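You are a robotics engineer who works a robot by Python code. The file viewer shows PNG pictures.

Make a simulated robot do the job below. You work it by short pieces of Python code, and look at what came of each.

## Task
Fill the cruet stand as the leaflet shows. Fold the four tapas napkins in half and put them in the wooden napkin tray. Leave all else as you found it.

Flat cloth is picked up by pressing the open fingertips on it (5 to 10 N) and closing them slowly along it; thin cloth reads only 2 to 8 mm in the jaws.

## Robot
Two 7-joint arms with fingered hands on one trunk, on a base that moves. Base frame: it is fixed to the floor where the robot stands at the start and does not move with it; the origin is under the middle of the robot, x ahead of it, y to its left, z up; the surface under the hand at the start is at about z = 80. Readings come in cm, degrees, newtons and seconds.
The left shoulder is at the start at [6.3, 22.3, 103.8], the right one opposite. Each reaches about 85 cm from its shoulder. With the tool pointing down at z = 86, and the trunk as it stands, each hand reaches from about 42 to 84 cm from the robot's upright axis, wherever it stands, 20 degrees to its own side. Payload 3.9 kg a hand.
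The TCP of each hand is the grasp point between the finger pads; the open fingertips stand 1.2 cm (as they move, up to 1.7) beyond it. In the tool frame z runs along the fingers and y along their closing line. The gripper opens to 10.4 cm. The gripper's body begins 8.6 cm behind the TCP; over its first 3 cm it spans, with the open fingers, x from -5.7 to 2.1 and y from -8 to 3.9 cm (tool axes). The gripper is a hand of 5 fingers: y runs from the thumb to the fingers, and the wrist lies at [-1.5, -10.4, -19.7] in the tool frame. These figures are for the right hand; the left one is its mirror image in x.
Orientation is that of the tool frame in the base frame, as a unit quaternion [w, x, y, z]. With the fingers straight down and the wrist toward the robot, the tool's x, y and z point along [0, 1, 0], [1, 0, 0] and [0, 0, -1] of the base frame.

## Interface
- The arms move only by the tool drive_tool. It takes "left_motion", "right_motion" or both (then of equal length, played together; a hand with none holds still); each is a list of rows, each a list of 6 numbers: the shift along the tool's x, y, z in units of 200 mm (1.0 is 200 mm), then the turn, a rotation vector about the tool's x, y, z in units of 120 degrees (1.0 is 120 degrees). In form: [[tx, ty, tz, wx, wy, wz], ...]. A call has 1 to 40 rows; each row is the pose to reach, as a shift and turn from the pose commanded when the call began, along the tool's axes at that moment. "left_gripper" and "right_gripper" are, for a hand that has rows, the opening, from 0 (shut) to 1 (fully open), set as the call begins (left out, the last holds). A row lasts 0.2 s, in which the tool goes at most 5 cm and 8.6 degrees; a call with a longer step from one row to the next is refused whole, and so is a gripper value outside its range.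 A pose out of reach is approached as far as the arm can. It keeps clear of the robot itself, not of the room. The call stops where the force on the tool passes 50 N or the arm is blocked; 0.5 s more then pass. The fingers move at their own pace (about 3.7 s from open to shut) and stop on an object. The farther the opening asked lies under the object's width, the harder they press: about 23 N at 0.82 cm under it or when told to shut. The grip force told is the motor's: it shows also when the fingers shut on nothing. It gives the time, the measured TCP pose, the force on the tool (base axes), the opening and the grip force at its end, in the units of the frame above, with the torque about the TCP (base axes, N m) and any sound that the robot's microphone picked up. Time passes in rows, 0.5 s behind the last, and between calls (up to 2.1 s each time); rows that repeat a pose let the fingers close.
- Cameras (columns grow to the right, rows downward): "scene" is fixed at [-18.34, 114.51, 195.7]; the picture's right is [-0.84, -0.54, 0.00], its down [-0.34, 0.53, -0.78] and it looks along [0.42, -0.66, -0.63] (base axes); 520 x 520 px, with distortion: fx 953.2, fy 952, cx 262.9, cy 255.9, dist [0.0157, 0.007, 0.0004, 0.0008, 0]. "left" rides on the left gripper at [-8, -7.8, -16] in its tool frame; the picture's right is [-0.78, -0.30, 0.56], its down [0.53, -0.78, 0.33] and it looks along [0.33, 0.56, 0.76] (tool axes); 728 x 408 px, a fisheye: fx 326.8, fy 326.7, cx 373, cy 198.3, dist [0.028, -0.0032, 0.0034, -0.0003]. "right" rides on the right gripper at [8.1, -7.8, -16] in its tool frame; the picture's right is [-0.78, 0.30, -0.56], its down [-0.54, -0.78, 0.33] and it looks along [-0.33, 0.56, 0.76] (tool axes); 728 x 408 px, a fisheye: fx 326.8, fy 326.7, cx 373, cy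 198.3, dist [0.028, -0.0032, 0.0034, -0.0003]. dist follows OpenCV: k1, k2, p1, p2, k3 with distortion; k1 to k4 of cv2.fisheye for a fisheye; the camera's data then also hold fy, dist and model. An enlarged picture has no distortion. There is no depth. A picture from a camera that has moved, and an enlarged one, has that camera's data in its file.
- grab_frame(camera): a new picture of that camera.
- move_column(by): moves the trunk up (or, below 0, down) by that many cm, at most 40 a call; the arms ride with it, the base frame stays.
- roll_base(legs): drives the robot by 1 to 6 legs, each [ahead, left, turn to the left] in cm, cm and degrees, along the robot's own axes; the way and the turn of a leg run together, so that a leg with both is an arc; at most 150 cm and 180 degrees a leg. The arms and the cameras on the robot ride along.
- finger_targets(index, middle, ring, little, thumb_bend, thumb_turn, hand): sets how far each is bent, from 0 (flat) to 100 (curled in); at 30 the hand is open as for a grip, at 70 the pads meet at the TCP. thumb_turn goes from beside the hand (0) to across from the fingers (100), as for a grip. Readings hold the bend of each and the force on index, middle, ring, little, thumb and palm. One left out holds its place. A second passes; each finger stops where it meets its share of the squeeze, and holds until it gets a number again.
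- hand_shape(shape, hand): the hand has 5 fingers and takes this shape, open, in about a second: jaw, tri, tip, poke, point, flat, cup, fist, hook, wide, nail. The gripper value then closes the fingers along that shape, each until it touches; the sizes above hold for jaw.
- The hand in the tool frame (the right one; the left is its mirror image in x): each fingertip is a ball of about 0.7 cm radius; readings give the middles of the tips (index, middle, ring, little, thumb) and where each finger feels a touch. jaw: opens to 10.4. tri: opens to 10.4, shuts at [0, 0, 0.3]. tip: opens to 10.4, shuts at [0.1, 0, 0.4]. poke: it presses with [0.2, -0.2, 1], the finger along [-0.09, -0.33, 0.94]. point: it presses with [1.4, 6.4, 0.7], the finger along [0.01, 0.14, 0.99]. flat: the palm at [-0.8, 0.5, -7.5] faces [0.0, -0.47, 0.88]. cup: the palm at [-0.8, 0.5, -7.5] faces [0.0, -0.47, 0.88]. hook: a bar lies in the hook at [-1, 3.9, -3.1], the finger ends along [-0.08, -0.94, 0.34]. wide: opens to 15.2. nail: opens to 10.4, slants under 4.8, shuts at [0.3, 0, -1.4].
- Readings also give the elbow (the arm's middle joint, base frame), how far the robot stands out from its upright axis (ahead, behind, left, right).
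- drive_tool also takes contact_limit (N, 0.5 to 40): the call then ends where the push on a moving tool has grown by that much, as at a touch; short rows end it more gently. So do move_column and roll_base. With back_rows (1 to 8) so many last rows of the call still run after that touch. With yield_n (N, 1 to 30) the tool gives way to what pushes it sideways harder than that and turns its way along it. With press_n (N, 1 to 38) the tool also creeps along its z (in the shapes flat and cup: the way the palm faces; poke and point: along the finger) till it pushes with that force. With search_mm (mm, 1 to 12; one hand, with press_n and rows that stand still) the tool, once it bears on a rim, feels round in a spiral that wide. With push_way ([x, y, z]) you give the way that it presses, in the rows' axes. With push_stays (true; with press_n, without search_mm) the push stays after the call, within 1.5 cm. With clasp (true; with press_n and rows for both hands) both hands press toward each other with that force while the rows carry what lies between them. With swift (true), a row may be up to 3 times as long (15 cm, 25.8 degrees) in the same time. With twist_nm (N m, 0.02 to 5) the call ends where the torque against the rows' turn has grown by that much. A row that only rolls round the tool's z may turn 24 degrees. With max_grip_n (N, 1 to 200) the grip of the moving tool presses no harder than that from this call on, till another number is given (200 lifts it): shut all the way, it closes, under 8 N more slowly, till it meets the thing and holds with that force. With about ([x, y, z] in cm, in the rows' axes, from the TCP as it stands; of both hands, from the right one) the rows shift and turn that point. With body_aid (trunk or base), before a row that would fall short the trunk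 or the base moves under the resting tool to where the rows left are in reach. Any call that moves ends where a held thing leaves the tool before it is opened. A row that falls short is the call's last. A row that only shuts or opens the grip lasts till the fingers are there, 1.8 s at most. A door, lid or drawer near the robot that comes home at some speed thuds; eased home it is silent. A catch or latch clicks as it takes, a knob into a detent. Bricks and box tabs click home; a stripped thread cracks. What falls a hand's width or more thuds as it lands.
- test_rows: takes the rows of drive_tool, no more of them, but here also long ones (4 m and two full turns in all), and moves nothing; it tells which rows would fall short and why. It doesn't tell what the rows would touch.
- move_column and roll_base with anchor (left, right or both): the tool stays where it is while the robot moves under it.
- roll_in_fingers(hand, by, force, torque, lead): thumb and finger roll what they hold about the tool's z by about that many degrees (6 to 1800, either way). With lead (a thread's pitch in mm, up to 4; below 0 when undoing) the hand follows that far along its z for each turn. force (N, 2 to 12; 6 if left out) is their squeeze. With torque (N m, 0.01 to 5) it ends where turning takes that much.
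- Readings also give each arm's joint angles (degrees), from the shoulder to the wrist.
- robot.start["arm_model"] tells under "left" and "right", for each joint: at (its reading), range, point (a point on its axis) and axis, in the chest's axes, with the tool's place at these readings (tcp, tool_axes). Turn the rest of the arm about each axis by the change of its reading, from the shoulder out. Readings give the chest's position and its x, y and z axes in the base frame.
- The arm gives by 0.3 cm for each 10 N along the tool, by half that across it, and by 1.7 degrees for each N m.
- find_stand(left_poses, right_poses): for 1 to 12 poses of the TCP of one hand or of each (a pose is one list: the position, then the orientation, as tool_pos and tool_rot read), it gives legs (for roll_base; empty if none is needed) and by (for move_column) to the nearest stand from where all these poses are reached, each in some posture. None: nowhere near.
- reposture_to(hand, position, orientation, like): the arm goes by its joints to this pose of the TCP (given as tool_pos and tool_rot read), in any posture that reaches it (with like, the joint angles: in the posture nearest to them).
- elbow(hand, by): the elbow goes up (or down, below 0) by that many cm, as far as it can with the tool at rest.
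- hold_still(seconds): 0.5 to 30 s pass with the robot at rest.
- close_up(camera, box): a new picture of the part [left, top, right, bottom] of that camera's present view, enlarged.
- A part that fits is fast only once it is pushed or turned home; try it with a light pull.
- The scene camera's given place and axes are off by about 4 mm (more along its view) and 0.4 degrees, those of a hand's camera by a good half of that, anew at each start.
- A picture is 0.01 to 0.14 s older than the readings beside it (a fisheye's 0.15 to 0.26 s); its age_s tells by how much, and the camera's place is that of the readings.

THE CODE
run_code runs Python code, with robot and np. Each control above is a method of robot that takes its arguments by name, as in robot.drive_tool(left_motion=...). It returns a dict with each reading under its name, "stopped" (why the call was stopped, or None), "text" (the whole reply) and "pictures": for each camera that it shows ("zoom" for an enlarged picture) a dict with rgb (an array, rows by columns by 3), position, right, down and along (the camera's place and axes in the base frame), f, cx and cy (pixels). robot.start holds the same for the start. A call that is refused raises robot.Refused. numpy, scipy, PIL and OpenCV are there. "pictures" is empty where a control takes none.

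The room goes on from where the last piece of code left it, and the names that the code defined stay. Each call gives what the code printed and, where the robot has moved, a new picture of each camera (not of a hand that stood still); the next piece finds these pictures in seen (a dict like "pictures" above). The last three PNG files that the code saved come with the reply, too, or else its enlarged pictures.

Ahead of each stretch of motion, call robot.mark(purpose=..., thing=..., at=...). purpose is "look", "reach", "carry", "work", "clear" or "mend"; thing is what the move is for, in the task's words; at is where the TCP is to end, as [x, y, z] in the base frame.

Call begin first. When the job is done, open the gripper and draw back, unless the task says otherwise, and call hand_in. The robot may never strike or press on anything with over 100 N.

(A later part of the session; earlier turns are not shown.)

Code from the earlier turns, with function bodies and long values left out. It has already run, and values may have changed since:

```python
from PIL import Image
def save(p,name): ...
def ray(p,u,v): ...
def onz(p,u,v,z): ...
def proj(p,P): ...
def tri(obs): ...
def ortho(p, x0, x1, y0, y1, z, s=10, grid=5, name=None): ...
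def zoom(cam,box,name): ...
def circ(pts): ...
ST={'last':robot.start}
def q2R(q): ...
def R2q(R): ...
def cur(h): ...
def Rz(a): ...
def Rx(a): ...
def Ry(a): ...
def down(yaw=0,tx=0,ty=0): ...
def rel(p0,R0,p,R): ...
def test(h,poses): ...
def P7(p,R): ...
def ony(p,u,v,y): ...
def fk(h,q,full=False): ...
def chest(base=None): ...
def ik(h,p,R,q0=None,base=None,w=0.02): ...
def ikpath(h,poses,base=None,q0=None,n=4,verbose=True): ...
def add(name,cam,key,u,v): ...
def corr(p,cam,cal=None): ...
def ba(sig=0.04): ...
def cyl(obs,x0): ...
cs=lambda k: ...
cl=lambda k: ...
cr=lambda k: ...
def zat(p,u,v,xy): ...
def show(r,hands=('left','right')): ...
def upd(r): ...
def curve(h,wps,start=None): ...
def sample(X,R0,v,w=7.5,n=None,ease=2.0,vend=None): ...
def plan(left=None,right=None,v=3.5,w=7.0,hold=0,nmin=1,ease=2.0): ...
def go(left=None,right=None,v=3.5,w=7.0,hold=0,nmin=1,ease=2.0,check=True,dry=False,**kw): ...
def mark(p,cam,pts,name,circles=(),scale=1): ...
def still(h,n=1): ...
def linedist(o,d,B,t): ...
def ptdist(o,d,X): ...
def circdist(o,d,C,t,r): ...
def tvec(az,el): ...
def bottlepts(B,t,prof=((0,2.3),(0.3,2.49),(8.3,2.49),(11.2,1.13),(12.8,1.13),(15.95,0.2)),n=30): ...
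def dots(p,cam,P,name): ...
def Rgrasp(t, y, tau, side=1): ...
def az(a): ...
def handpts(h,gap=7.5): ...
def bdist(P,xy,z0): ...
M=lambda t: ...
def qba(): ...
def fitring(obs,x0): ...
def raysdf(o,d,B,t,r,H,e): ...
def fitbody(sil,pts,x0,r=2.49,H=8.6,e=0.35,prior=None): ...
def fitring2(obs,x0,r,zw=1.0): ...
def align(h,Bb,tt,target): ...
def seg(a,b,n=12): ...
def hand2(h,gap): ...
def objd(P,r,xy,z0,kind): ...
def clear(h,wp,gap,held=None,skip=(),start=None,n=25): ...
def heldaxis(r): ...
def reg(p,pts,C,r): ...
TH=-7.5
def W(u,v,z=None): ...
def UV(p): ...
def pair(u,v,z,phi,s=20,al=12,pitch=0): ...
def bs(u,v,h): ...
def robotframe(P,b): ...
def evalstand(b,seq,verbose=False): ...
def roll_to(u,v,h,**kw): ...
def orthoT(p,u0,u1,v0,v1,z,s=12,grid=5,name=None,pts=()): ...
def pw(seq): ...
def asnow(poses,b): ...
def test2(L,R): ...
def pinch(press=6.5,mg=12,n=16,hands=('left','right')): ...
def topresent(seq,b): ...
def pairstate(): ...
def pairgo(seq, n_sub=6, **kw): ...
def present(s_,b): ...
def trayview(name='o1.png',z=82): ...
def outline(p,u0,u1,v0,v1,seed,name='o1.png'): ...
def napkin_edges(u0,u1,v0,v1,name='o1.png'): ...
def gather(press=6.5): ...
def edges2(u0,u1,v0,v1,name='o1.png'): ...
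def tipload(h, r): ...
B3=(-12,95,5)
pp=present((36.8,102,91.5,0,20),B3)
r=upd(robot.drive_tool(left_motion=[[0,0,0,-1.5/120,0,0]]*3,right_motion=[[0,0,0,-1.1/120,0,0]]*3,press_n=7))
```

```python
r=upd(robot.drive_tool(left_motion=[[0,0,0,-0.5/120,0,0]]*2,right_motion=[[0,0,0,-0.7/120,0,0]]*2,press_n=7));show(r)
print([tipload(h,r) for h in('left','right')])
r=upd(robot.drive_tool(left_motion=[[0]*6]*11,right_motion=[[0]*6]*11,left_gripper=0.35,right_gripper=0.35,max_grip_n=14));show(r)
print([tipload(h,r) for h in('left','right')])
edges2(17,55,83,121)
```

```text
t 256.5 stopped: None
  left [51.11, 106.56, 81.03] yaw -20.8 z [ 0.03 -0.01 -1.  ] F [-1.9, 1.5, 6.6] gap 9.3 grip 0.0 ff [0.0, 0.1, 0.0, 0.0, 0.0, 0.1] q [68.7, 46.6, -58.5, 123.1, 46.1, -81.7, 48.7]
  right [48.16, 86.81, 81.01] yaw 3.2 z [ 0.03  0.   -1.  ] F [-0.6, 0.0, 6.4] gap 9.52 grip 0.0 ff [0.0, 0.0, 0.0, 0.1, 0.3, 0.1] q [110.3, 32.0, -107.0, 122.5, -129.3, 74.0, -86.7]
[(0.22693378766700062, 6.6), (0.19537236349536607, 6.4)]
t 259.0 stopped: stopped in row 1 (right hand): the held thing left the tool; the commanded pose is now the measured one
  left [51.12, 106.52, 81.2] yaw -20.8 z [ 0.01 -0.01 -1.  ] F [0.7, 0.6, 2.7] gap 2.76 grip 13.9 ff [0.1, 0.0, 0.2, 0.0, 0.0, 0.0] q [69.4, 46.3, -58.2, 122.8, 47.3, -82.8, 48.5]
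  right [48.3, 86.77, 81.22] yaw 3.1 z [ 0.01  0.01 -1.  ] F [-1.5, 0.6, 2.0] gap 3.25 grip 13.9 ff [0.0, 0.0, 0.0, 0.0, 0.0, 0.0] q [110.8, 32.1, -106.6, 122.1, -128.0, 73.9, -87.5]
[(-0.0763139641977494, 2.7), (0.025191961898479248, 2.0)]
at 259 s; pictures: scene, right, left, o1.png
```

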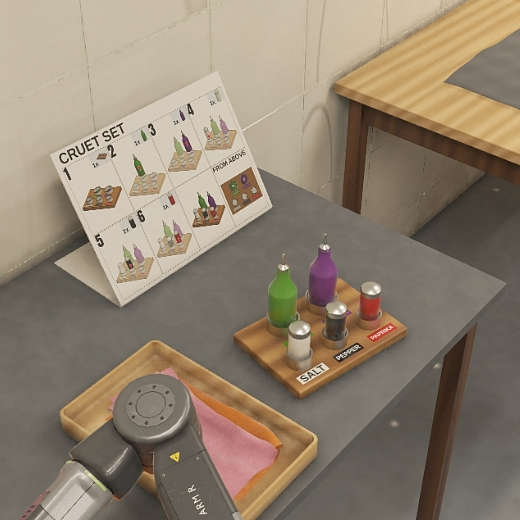

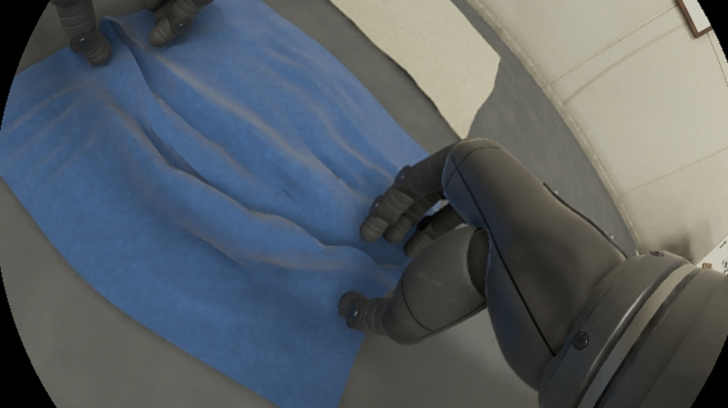

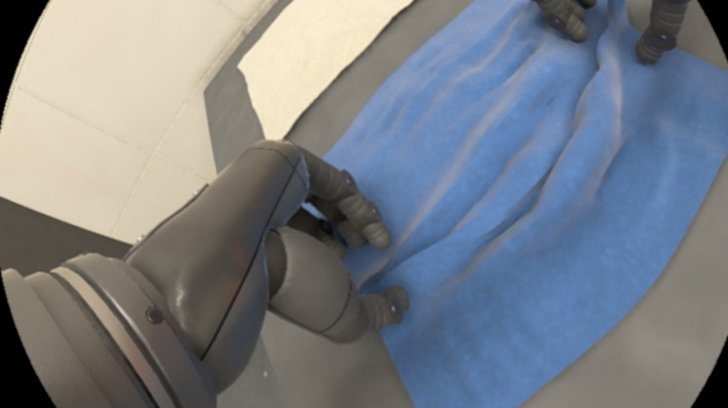

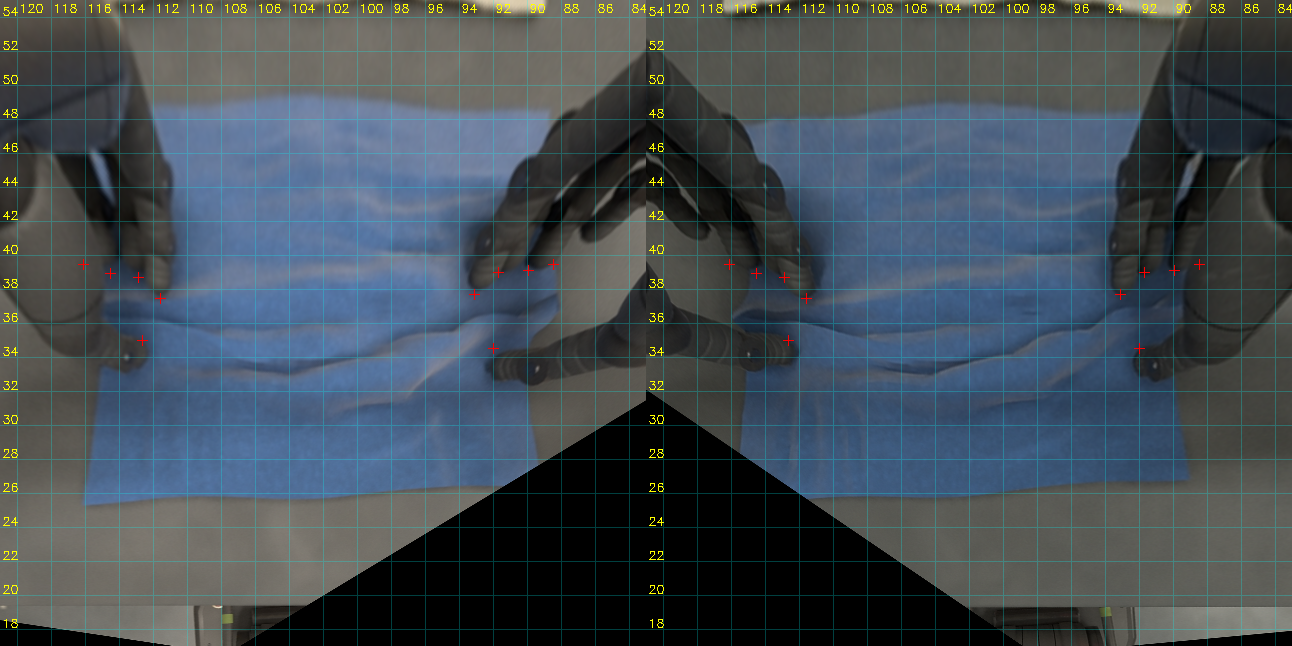

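```python
pa=zoom('right',[40,0,230,110],'a');pb=zoom('left',[520,0,710,110],'b')
r=ST['last'];print(r['left_opening'] if 'left_opening' in r else [k for k in r.keys()])
edges2(17,55,83,121)
```

```text
['stopped', 'text', 'time', 'left_tool_pos', 'left_tool_rot', 'left_contact_force', 'left_ft_torque', 'left_finger_gap', 'left_gripper_force', 'left_shape', 'left_bend', 'left_finger forces', 'left_fingertips', 'left_joint angles', 'left_elbow', 'right_tool_pos', 'right_tool_rot', 'right_contact_force', 'right_ft_torque', 'right_finger_gap', 'right_gripper_force', 'right_shape', 'right_bend', 'right_finger forces', 'right_fingertips', 'right_joint angles', 'right_elbow', 'trunk travel left (down, up)', 'robot x, y, heading', 'stands out', 'chest position', 'chest axes', 'pictures', 'arm_model', "left joints allow a turn about the tool's z of", "right joints allow a turn about the tool's z of", 'left_mean force', 'left_touch', 'right_mean force', 'stopped in row 21 (left hand)', 'every row is in reach', 'left fingertips at the last pose, as now bent (base frame)', 'stopped in row 8 (left hand)', 'right_touch', 'stopped in row 9 (right hand)', 'stopped in row 6 (right hand)', 'stopped in row 7 (right hand)', 'stopped in row 3 (left hand)', 'stopped in row 5 (left hand)', 'stopped in row 1 (left hand)', 'stopped in row 2 (left hand)', 'stopped in row 1 (right hand)']
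at 260 s; pictures: a.png, b.png, o1.png
```

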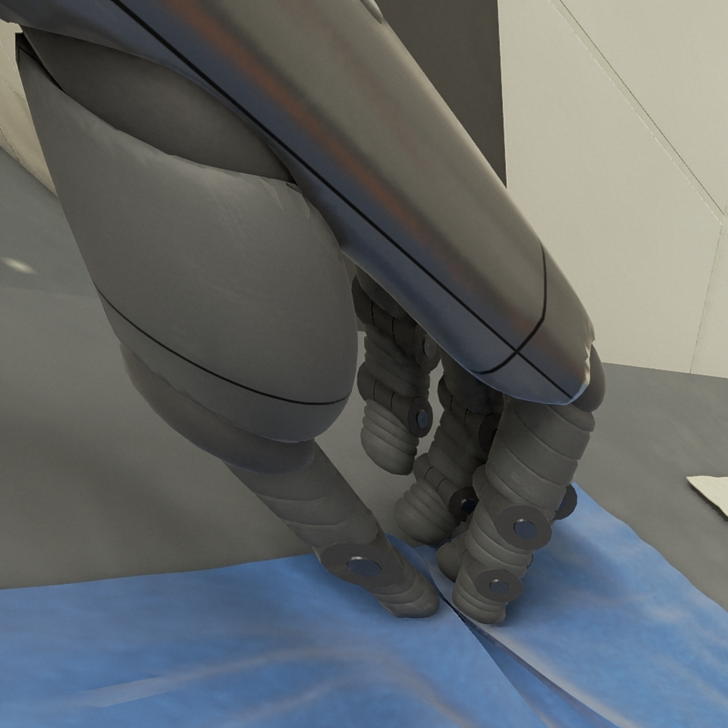

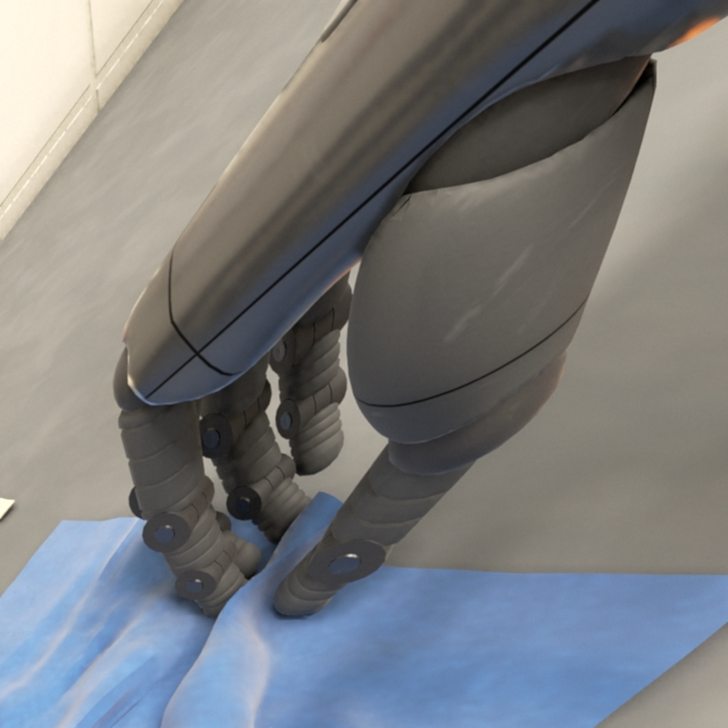

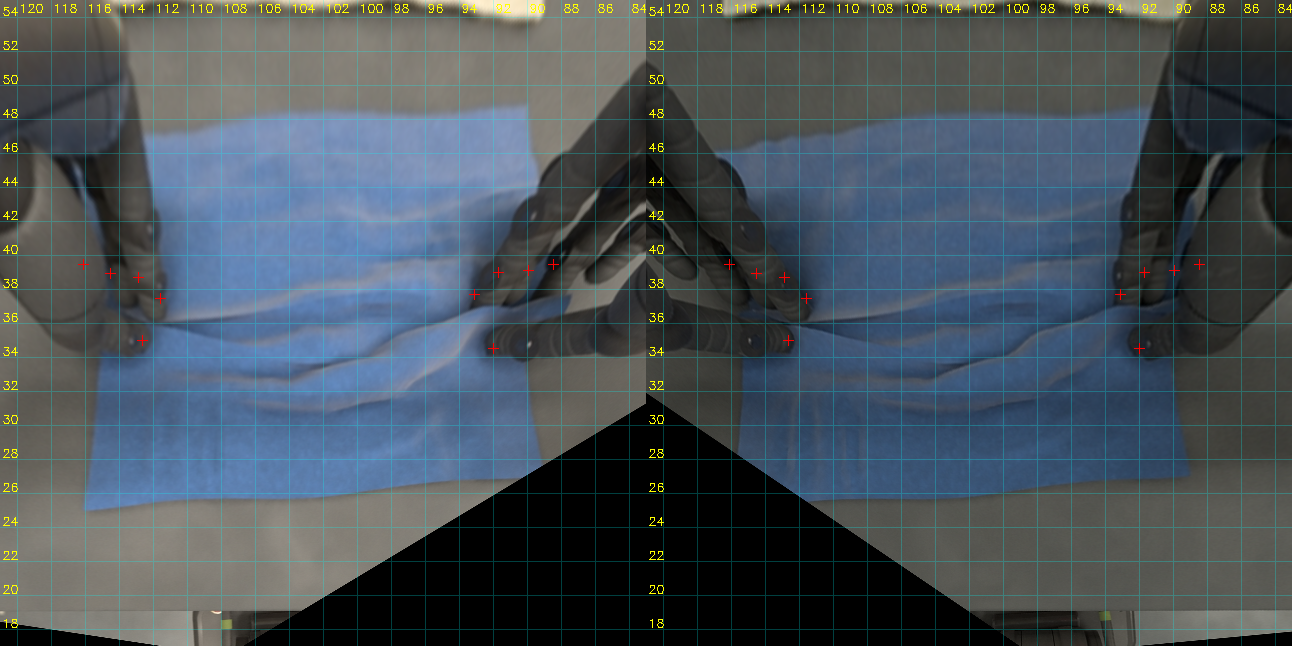

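```python
pa=zoom('right',[95,15,175,95],'a');pb=zoom('left',[320,220,440,340],'b')
```

```text
at 260 s; pictures: a.png, b.png
```

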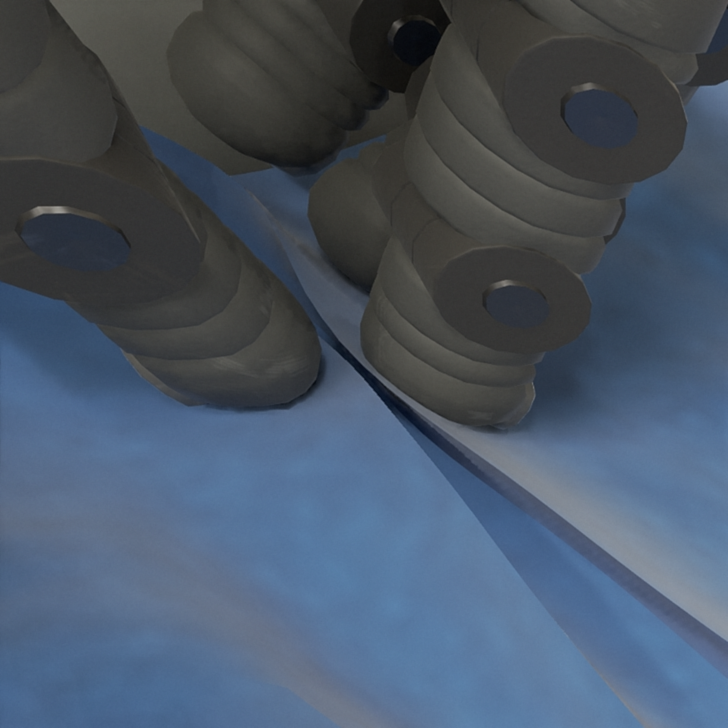

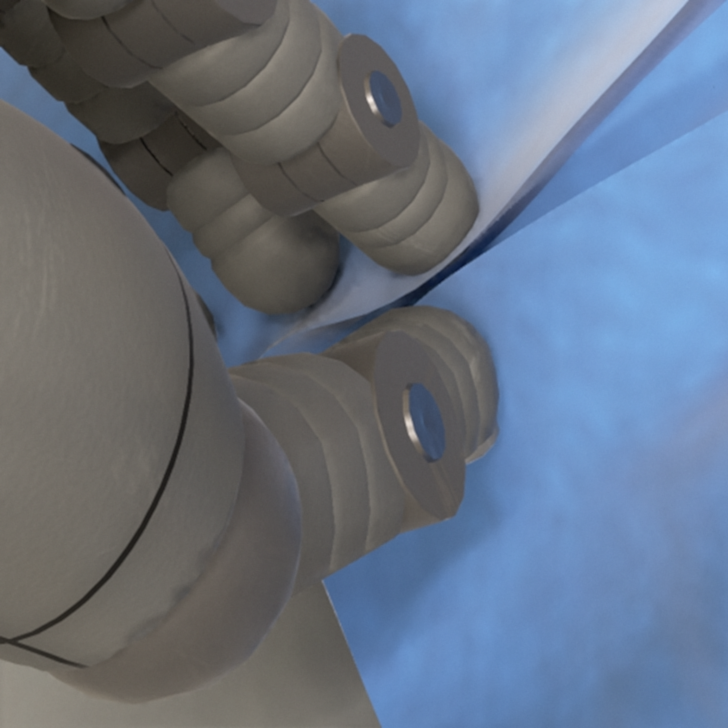

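```python
r=upd(robot.drive_tool(right_motion=[[0]*6]*3,right_gripper=0,max_grip_n=14));show(r,['right'])
robot.mark(purpose="mend",thing="flatten the pleats in the blue napkin and pinch anew",at=[float(x) for x in cur('left')[0]])
r=upd(robot.drive_tool(left_motion=[[0]*6]*3,press_n=6));show(r,['left']);print(tipload('left',r))
r=upd(robot.drive_tool(left_motion=[[0]*6]*14,left_gripper=1.0));show(r);print(tipload('left',r))
edges2(17,55,83,121)
pb=zoom('left',[520,0,710,110],'b')
```

```text
t 261.2 stopped: None
  right [48.17, 86.85, 81.29] yaw 3.2 z [ 0.02  0.01 -1.  ] F [-0.5, 1.2, 1.8] gap 0.19 grip 14.2 ff [0.0, 0.0, 0.1, 0.0, 0.1, 0.0] q [110.7, 32.0, -106.6, 122.5, -128.4, 74.1, -87.1]
t 262.1 stopped: None
  left [50.99, 106.51, 81.19] yaw -20.9 z [ 0.02 -0.01 -1.  ] F [-0.7, 0.8, 6.7] gap 0.4 grip 0.1 ff [0.1, 0.0, 0.0, 0.0, 0.8, 0.0] q [69.1, 46.3, -58.3, 123.0, 46.8, -82.5, 48.7]
(0.007072445517193128, 6.7)
t 266.0 stopped: None
  left [50.99, 106.49, 81.19] yaw -20.9 z [ 0.01 -0.01 -1.  ] F [-0.3, 0.1, 0.3] gap 9.61 grip 0.0 ff [0.1, 0.1, 0.1, 0.1, 0.1, 0.0] q [69.1, 46.3, -58.3, 123.1, 46.9, -82.6, 48.7]
  right [48.18, 86.84, 81.28] yaw 3.1 z [ 0.02  0.01 -1.  ] F [-0.2, 0.9, 2.0] gap 0.06 grip 14.4 ff [0.0, 0.0, 0.0, 0.0, 0.0, 0.0] q [110.7, 32.0, -106.6, 122.5, -128.4, 74.1, -87.1]
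(-0.059671421846374334, 0.3)
at 267 s; pictures: scene, right, left, o1.png, b.png
```

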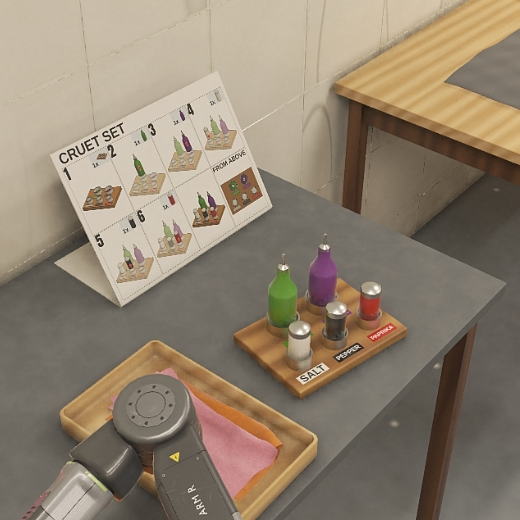

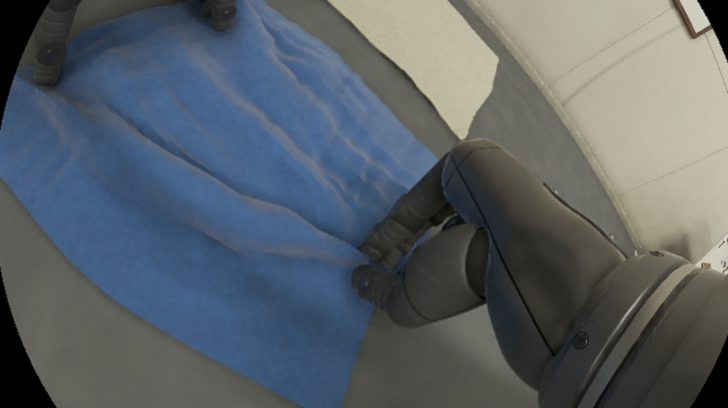

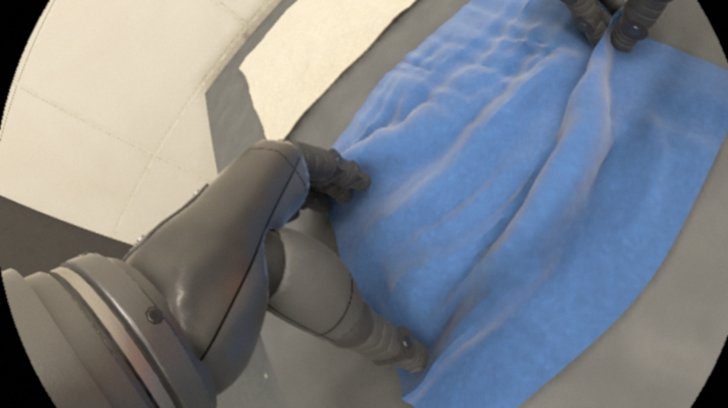

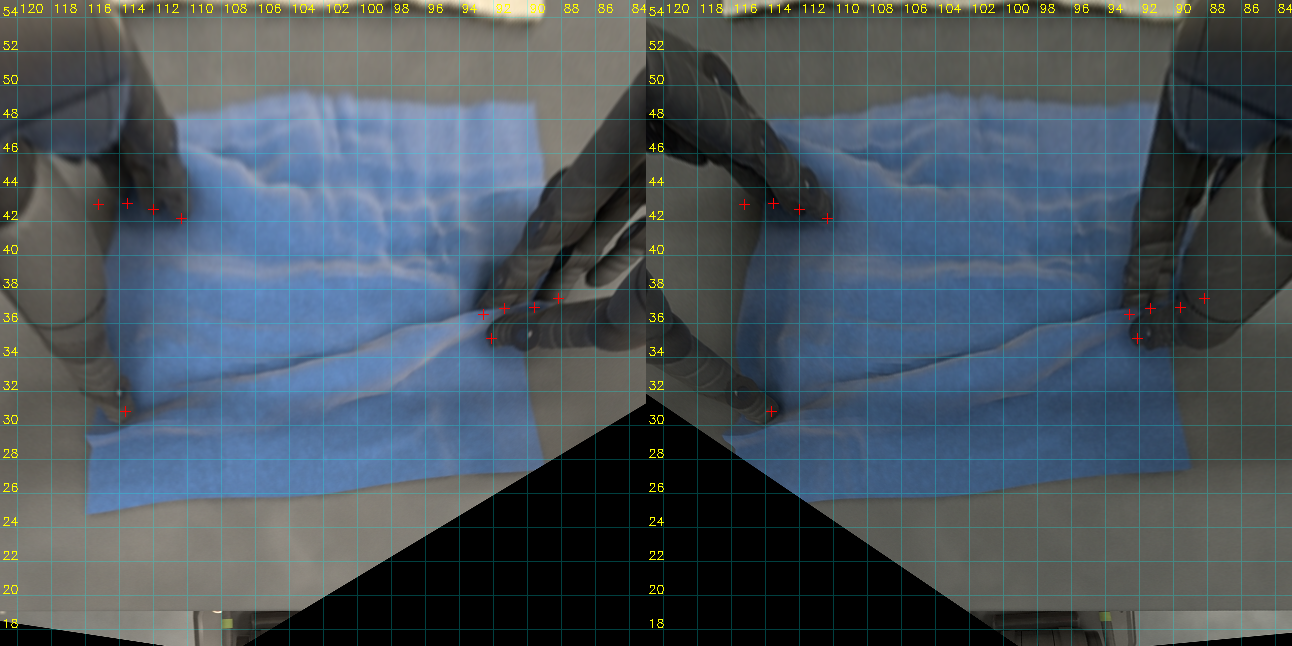

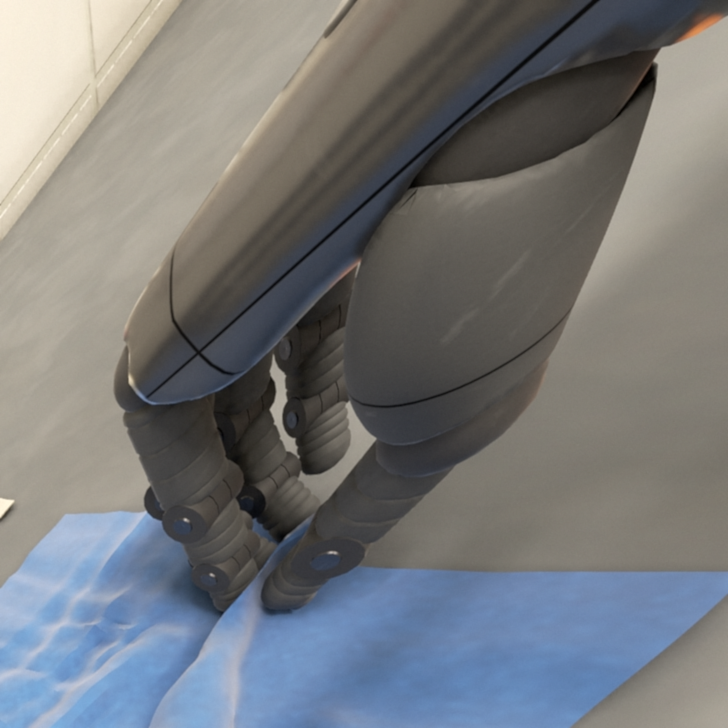

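```python
robot.mark(purpose="mend",thing="flatten the off-centre ridge in the blue napkin",at=[float(x) for x in cur('right')[0]])
r=upd(robot.drive_tool(right_motion=[[0,0,0,-1.2/120,0,0]]*2,press_n=4));show(r,['right']);print(tipload('right',r))
r=upd(robot.drive_tool(right_motion=[[0]*6]*16,right_gripper=1.0,press_n=4));show(r);print(tipload('right',r))
edges2(17,55,83,121)
for h in ('left','right'): print(h,r[h+'_fingertips'])
```

```text
t 267.2 stopped: None
  right [48.2, 86.84, 81.24] yaw 3.1 z [ 0.04  0.01 -1.  ] F [-1.4, 0.6, 5.6] gap 0.06 grip 13.9 ff [0.1, 0.0, 0.0, 0.1, 0.0, 0.0] q [110.4, 32.1, -106.9, 123.1, -130.1, 74.3, -86.1]
(0.10402046322015947, 5.6)
t 271.4 stopped: None
  left [50.98, 106.48, 81.19] yaw -20.9 z [ 0.02 -0.01 -1.  ] F [-0.3, 0.5, 0.3] gap 10.11 grip 0.1 ff [0.0, 0.0, 0.0, 0.1, 0.1, 0.0] q [69.1, 46.3, -58.3, 123.1, 46.9, -82.6, 48.7]
  right [48.17, 86.85, 81.11] yaw 3.2 z [ 0.04  0.01 -1.  ] F [-1.0, 0.3, 2.9] gap 9.14 grip 0.1 ff [0.1, 0.1, 0.0, 0.0, 0.1, 0.0] q [110.3, 32.1, -106.9, 122.9, -129.9, 74.2, -86.3]
(0.2051502058313204, 2.9)
left [[-0.55, 5.8, 0.23], [1.12, 5.93, 0.34], [2.74, 5.91, 0.04], [4.33, 5.5, -1.82], [-0.03, -5.99, 0.12]]
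right [[0.67, 5.84, 0.33], [-1.08, 5.88, 0.37], [-2.78, 6.07, -0.02], [-4.34, 5.7, -1.92], [0.0, -5.85, 0.1]]
at 272 s; pictures: scene, right, left, o1.png
```

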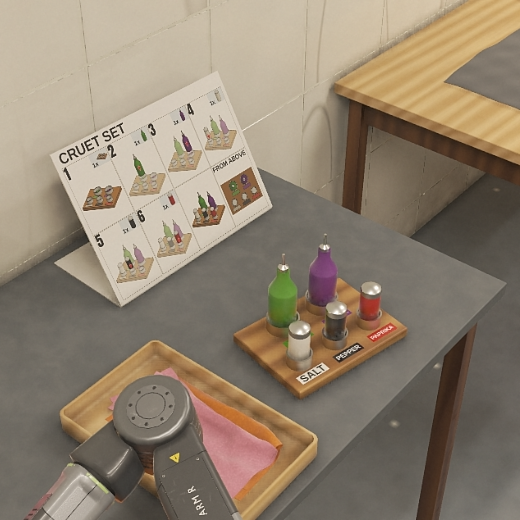

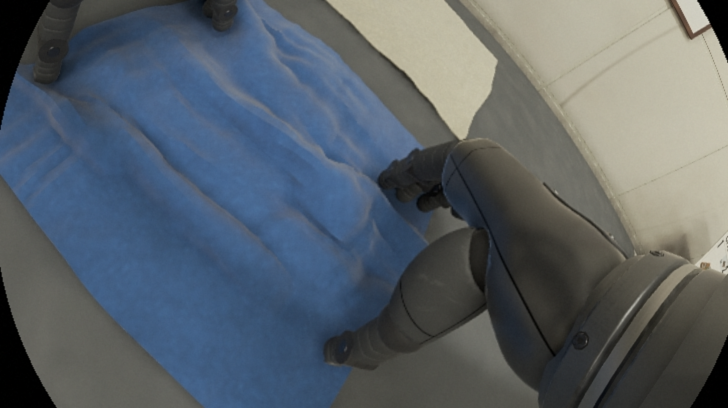

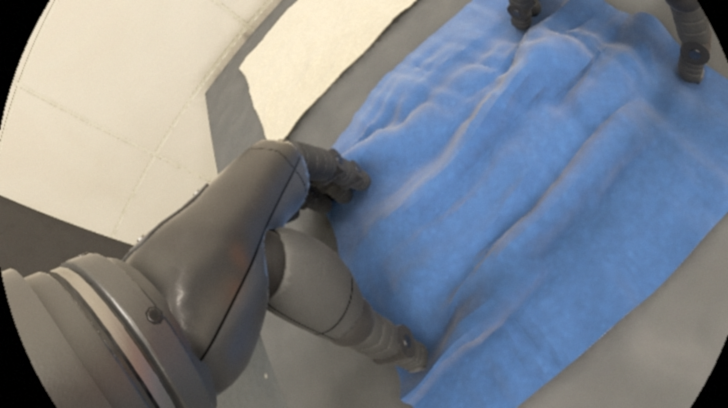

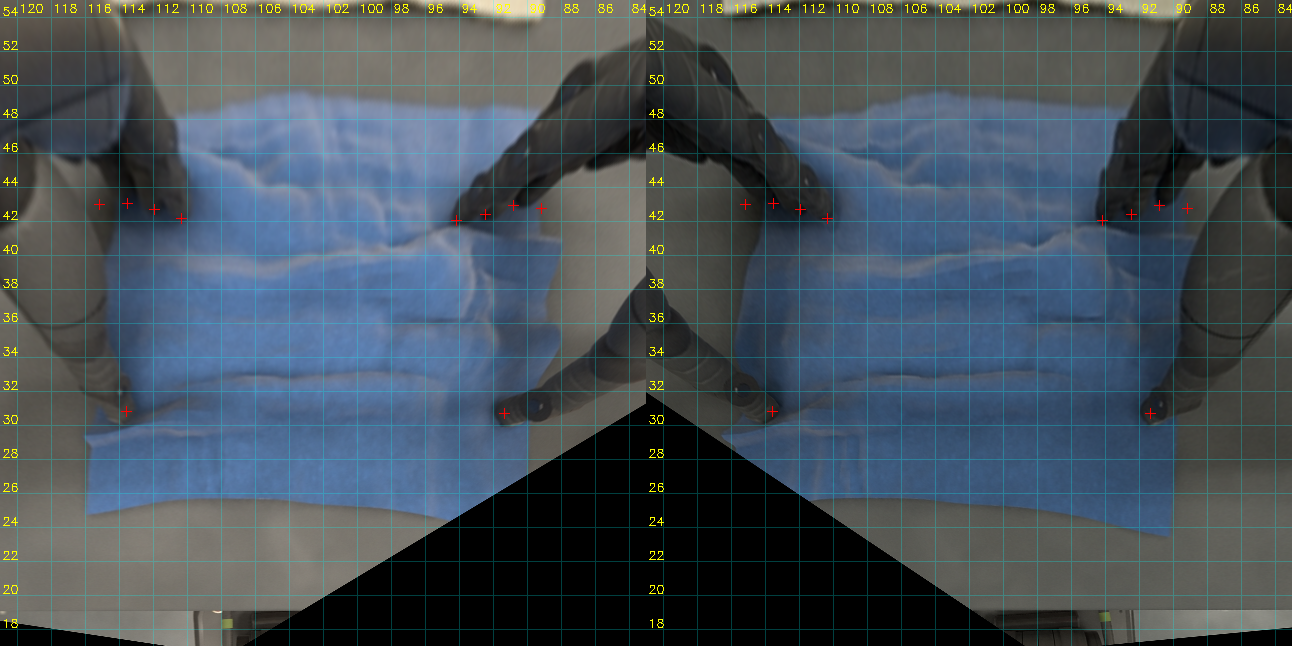

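```python
p0,R0=cur('right');d=R0.T@(W(-2.3,0,0)-W(0,0,0))
rows=[[float(d[0]*k/20),float(d[1]*k/20),float(d[2]*k/20),0,0,0] for k in (0.12,0.35,0.65,0.88,1)]
r=upd(robot.drive_tool(right_motion=rows,press_n=3.5));show(r,['right']);print(tipload('right',r))
edges2(17,55,83,121)
```

```text
t 275.1 stopped: None
  right [46.08, 87.13, 81.28] yaw 3.2 z [ 0.04  0.01 -1.  ] F [2.2, -0.1, 3.6] gap 9.11 grip 0.1 ff [0.1, 0.0, 0.0, 0.1, 0.0, 0.0] q [110.4, 32.1, -106.6, 127.1, -130.6, 77.1, -83.2]
(0.11480284493256389, 3.6)
at 275 s; pictures: scene, right, o1.png
```

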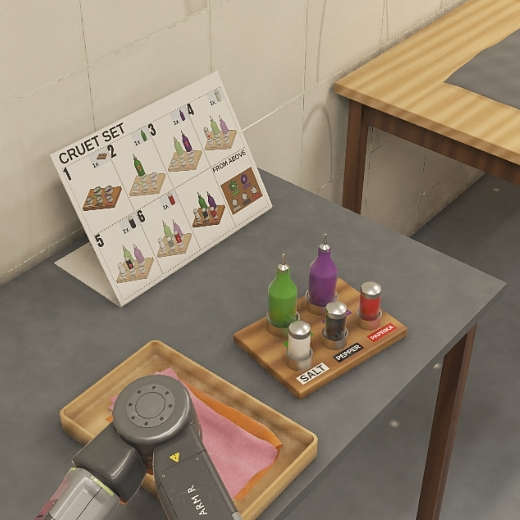

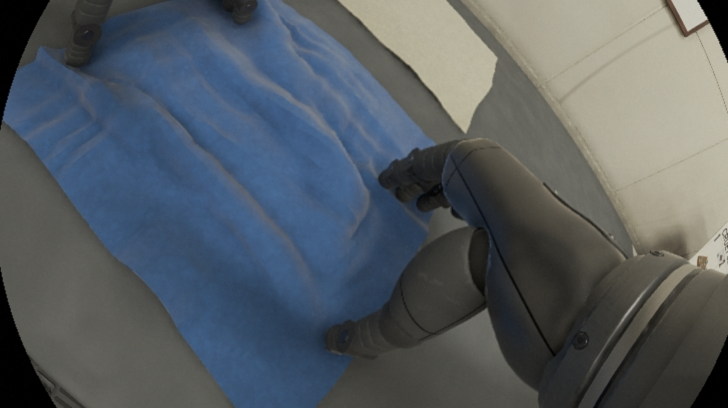

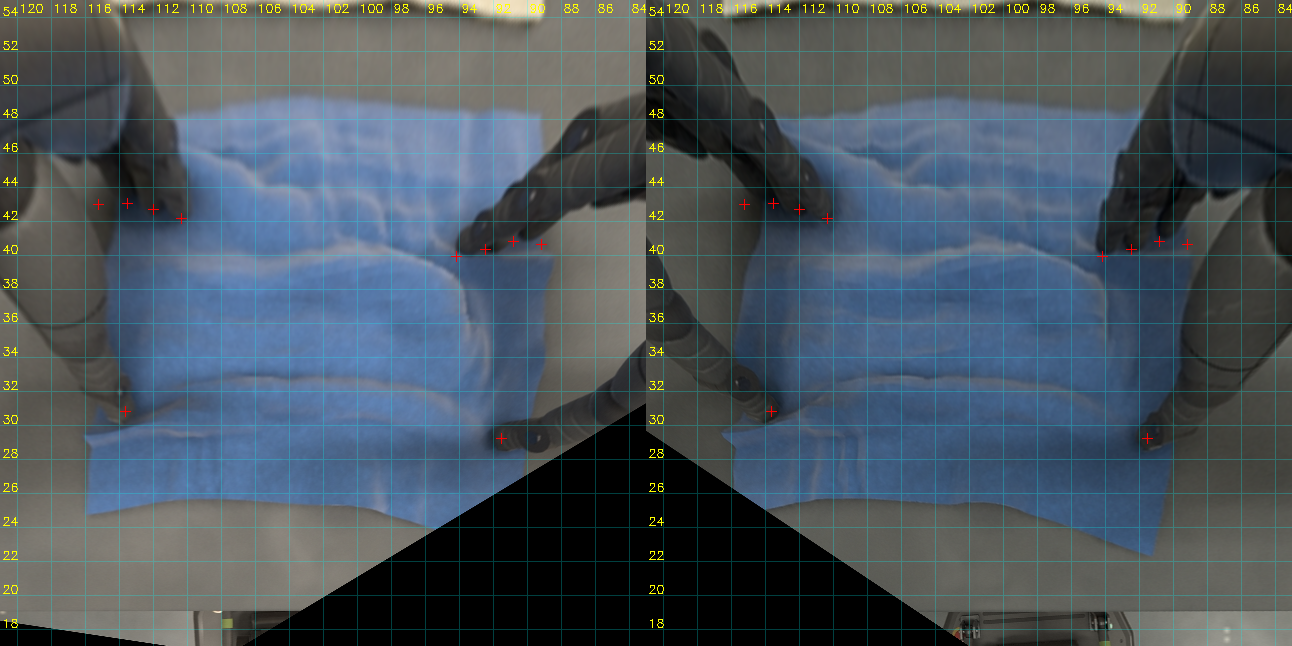

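```python
RL=down(TH-1.3-12,-3.4);RR=down(TH-1.3+12,-3.0)
print(np.round(RL[:,2],3),np.round(cur('left')[1][:,2],3),np.round(RR[:,2],3),np.round(cur('right')[1][:,2],3))
robot.mark(purpose="mend",thing="pinch the blue napkin's middle anew",at=[float(x) for x in W(36.6,102.3,81.2)])
pl,pr_=UV(cur('left')[0]),UV(cur('right')[0])
r=go(left=[(W(pl[0],pl[1],82.4),RL),(W(37.0,111.45,82.5),RL),(W(37.0,111.45,81.6),RL)],right=[(W(pr_[0],pr_[1],82.4),RR),(W(36.15,93.25,82.5),RR),(W(36.15,93.25,81.6),RR)],v=0.8,ease=1,nmin=7,left_gripper=0.65,right_gripper=0.65)
r=upd(robot.drive_tool(left_motion=[[0]*6]*4,right_motion=[[0]*6]*4,press_n=6));show(r)
print([tipload(h,r) for h in('left','right')])
for h in ('left','right'): print(h,r[h+'_fingertips'])
edges2(17,55,83,121)
```

```text
[ 0.06 -0.02 -1.  ] [ 0.01 -0.01 -1.  ] [ 0.05  0.   -1.  ] [ 0.04  0.01 -1.  ]
t 277.1 stopped: None
  left [51.2, 105.74, 81.43] yaw -20.9 z [ 0.06 -0.02 -1.  ] F [-0.1, 0.9, 2.6] gap 6.7 grip 0.1 ff [0.0, 0.0, 0.0, 0.0, 0.1, 0.1] q [68.5, 45.6, -58.4, 124.1, 43.8, -82.1, 49.9]
  right [47.82, 87.74, 81.49] yaw 3.3 z [ 0.06  0.   -1.  ] F [0.6, 0.7, 1.0] gap 6.88 grip 0.0 ff [0.0, 0.1, 0.1, 0.0, 0.0, 0.0] q [110.1, 30.5, -106.3, 123.8, -131.0, 76.3, -84.5]
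t 278.1 stopped: None
  left [51.2, 105.73, 81.39] yaw -20.9 z [ 0.05 -0.02 -1.  ] F [0.3, 1.0, 7.0] gap 6.67 grip 0.1 ff [0.0, 0.0, 0.0, 0.1, 1.0, 0.1] q [68.6, 45.4, -58.5, 123.7, 43.9, -82.1, 49.7]
  right [47.82, 87.78, 81.44] yaw 3.2 z [ 0.05  0.   -1.  ] F [0.3, 1.4, 8.1] gap 6.82 grip 0.0 ff [0.0, 0.1, 0.0, 0.0, 0.0, 0.0] q [110.0, 30.4, -106.2, 123.4, -130.7, 76.1, -84.8]
[(0.25707298284998564, 7.0), (0.38493368732106376, 8.1)]
left [[-0.57, 3.94, 0.42], [1.06, 4.05, 0.38], [2.8, 4.14, -0.02], [4.16, 4.29, -1.34], [0.07, -4.29, 0.24]]
right [[0.6, 4.01, 0.4], [-1.06, 4.16, 0.39], [-2.78, 4.12, 0.04], [-4.27, 4.35, -1.32], [-0.05, -4.24, 0.35]]
at 278 s; pictures: scene, right, left, o1.png
```

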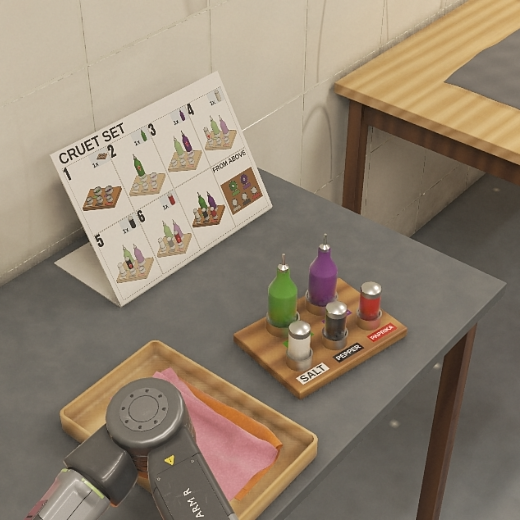

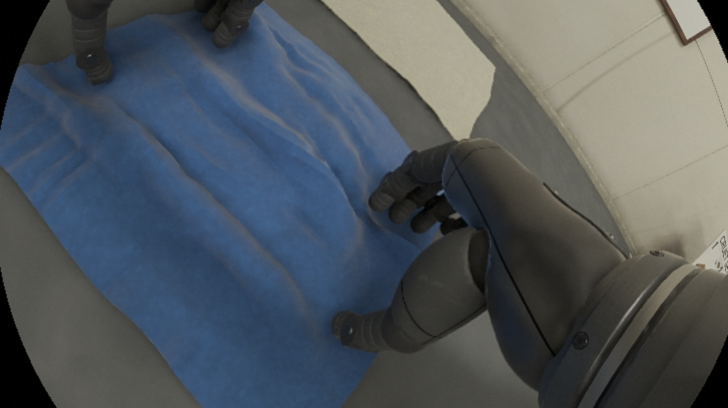

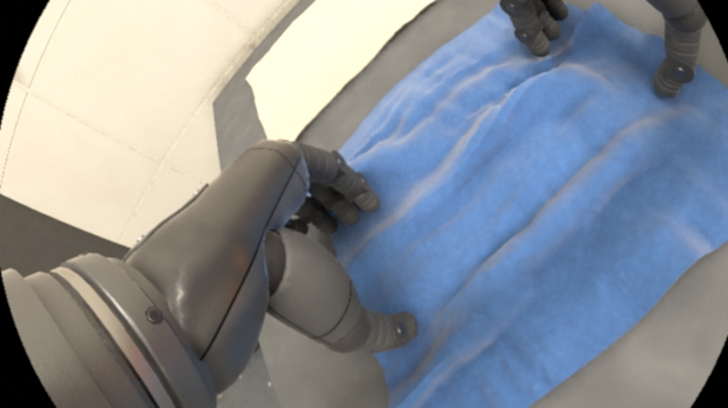

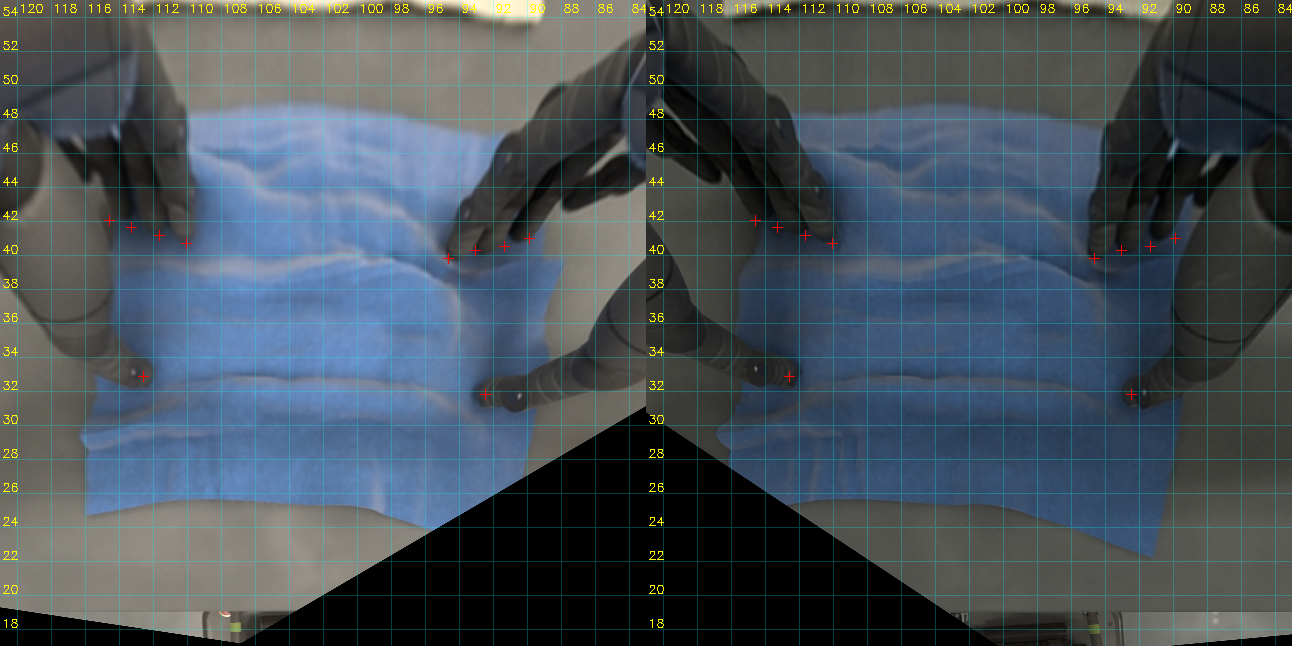

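```python
def shiftrows(h,du,dv,dz,n,tail=1):
    R0=cur(h)[1];d=R0.T@(W(du,dv,dz)-W(0,0,0))
    return [[float(x*min(1,(k+1)/n)/20) for x in d]+[0,0,0] for k in range(n+tail)]
robot.mark(purpose="work",thing="pinch up the blue napkin's middle",at=[float(x) for x in W(40,102.3,81.2)])
r=upd(robot.drive_tool(left_motion=shiftrows('left',1.7,0.35,-0.05,5),right_motion=shiftrows('right',1.7,-0.35,-0.05,5),left_gripper=0.33,right_gripper=0.33,max_grip_n=14));show(r)
print([tipload(h,r) for h in('left','right')])
pa=zoom('right',[40,0,260,130],'a');pb=zoom('left',[490,0,710,130],'b')
edges2(17,55,83,121)
```

```text
t 279.8 stopped: None
  left [53.05, 105.85, 81.23] yaw -20.8 z [ 0.06 -0.02 -1.  ] F [1.7, -0.3, 4.1] gap 3.01 grip 0.1 ff [0.0, 0.0, 0.0, 0.0, 3.2, 0.0] q [68.9, 44.8, -58.2, 120.4, 44.2, -80.3, 47.6]
  right [49.58, 87.16, 81.18] yaw 3.3 z [ 0.06  0.   -1.  ] F [1.2, 1.0, 2.6] gap 2.33 grip 2.3 ff [0.1, 0.0, 0.0, 0.1, 0.0, 0.1] q [109.7, 31.1, -106.5, 120.8, -131.1, 73.9, -87.2]
[(-0.015477491015289755, 4.1), (0.034650158761907135, 2.6)]
at 280 s; pictures: scene, right, left, a.png, b.png, o1.png
```

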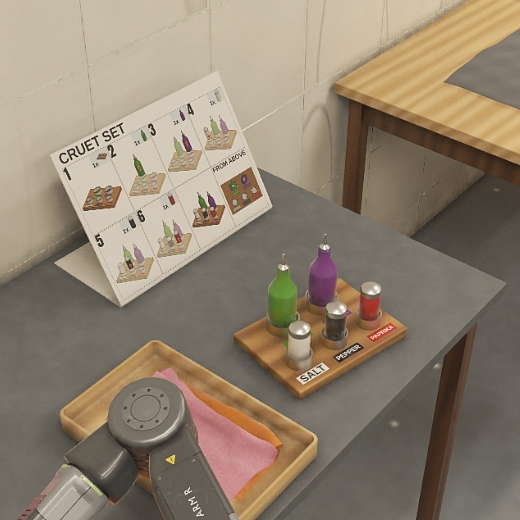

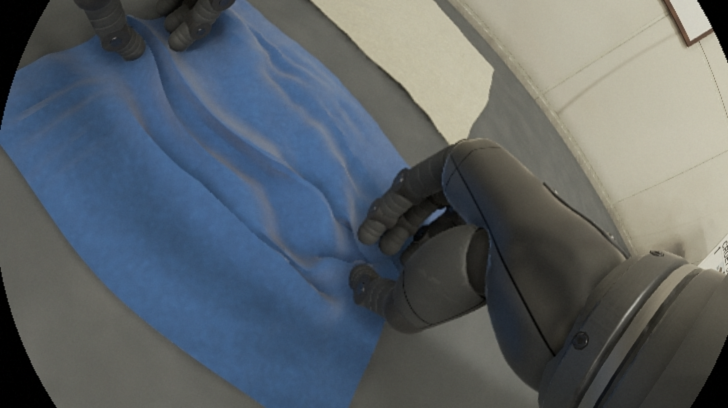

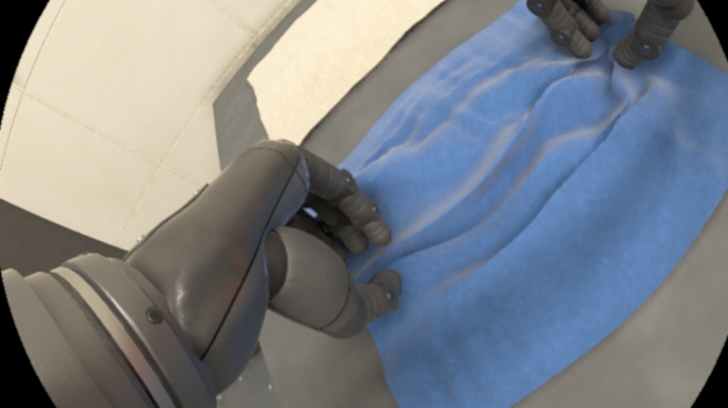

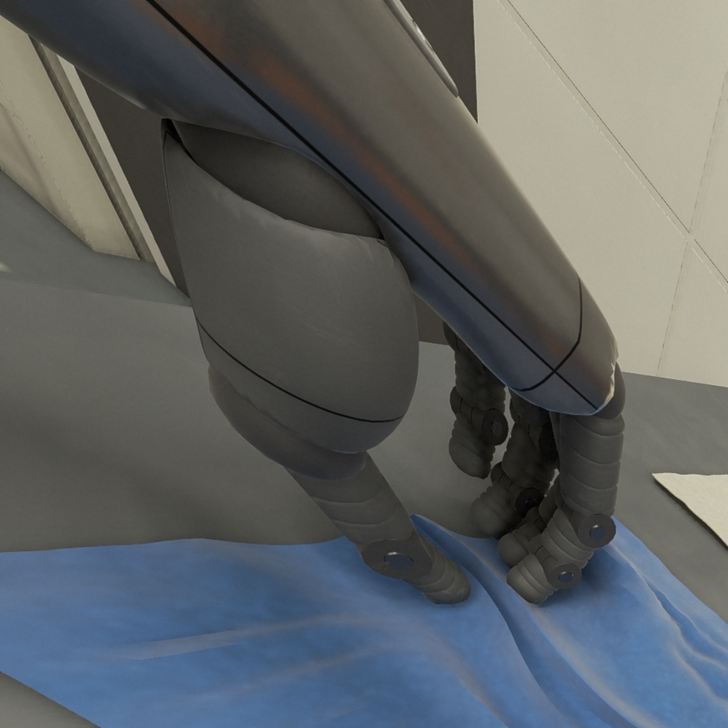

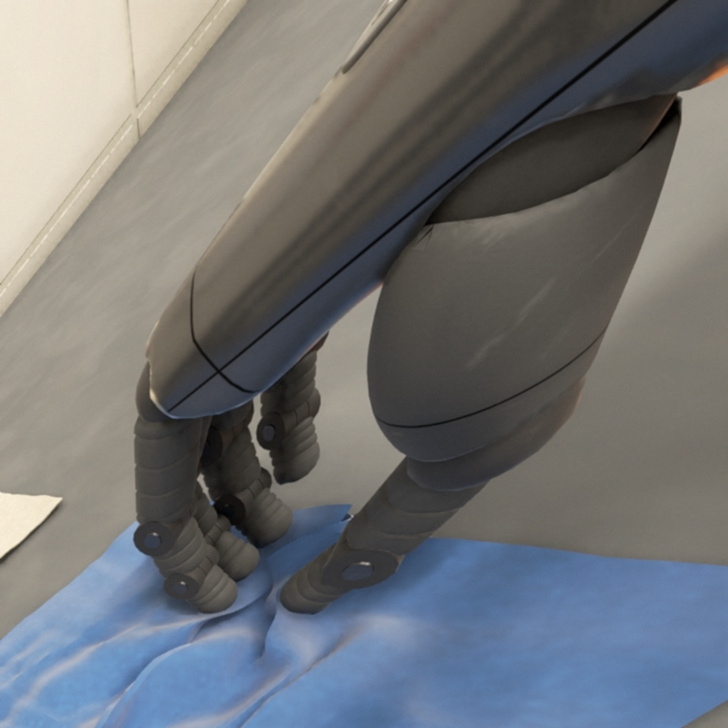

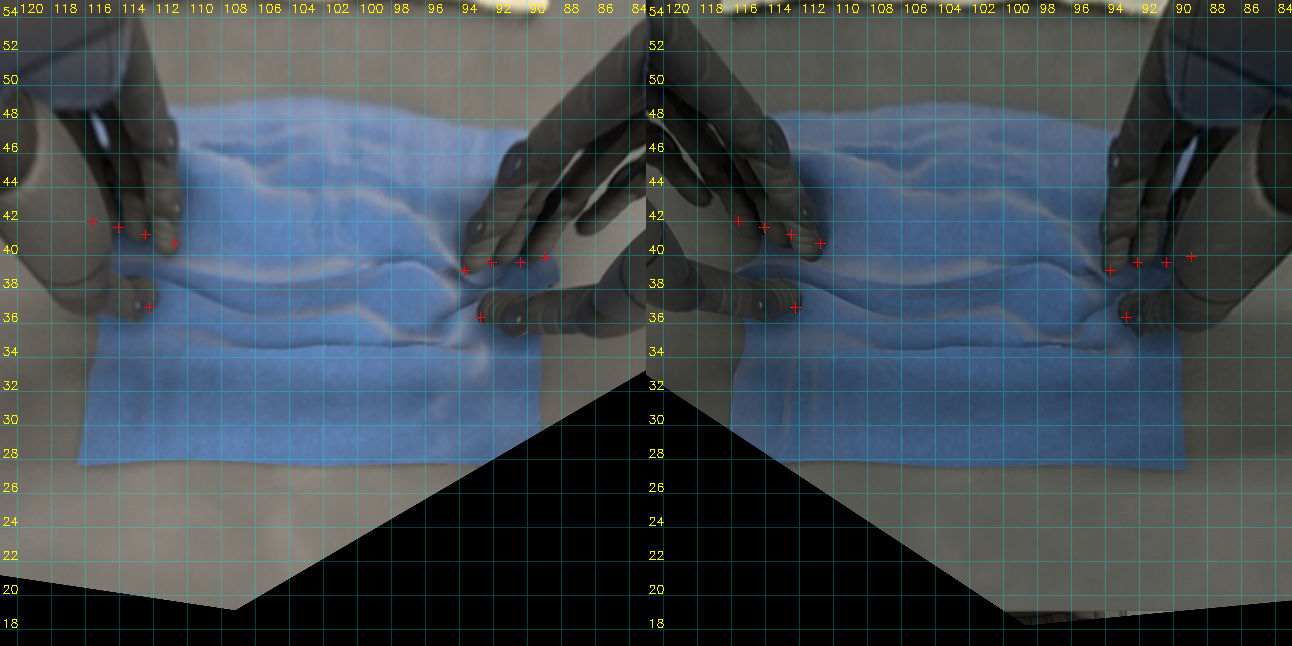

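```python
pa=zoom('right',[105,0,195,90],'a');pb=zoom('left',[570,0,660,90],'b')
pc=robot.close_up(camera='left',box=[320,220,440,340])['pictures']['zoom'];pd=robot.close_up(camera='right',box=[310,210,430,330])['pictures']['zoom']
Image.fromarray(np.concatenate([pc['rgb'],pd['rgb']],1)).save('c.png')
```

```text
at 280 s; pictures: a.png, b.png, c.png
```

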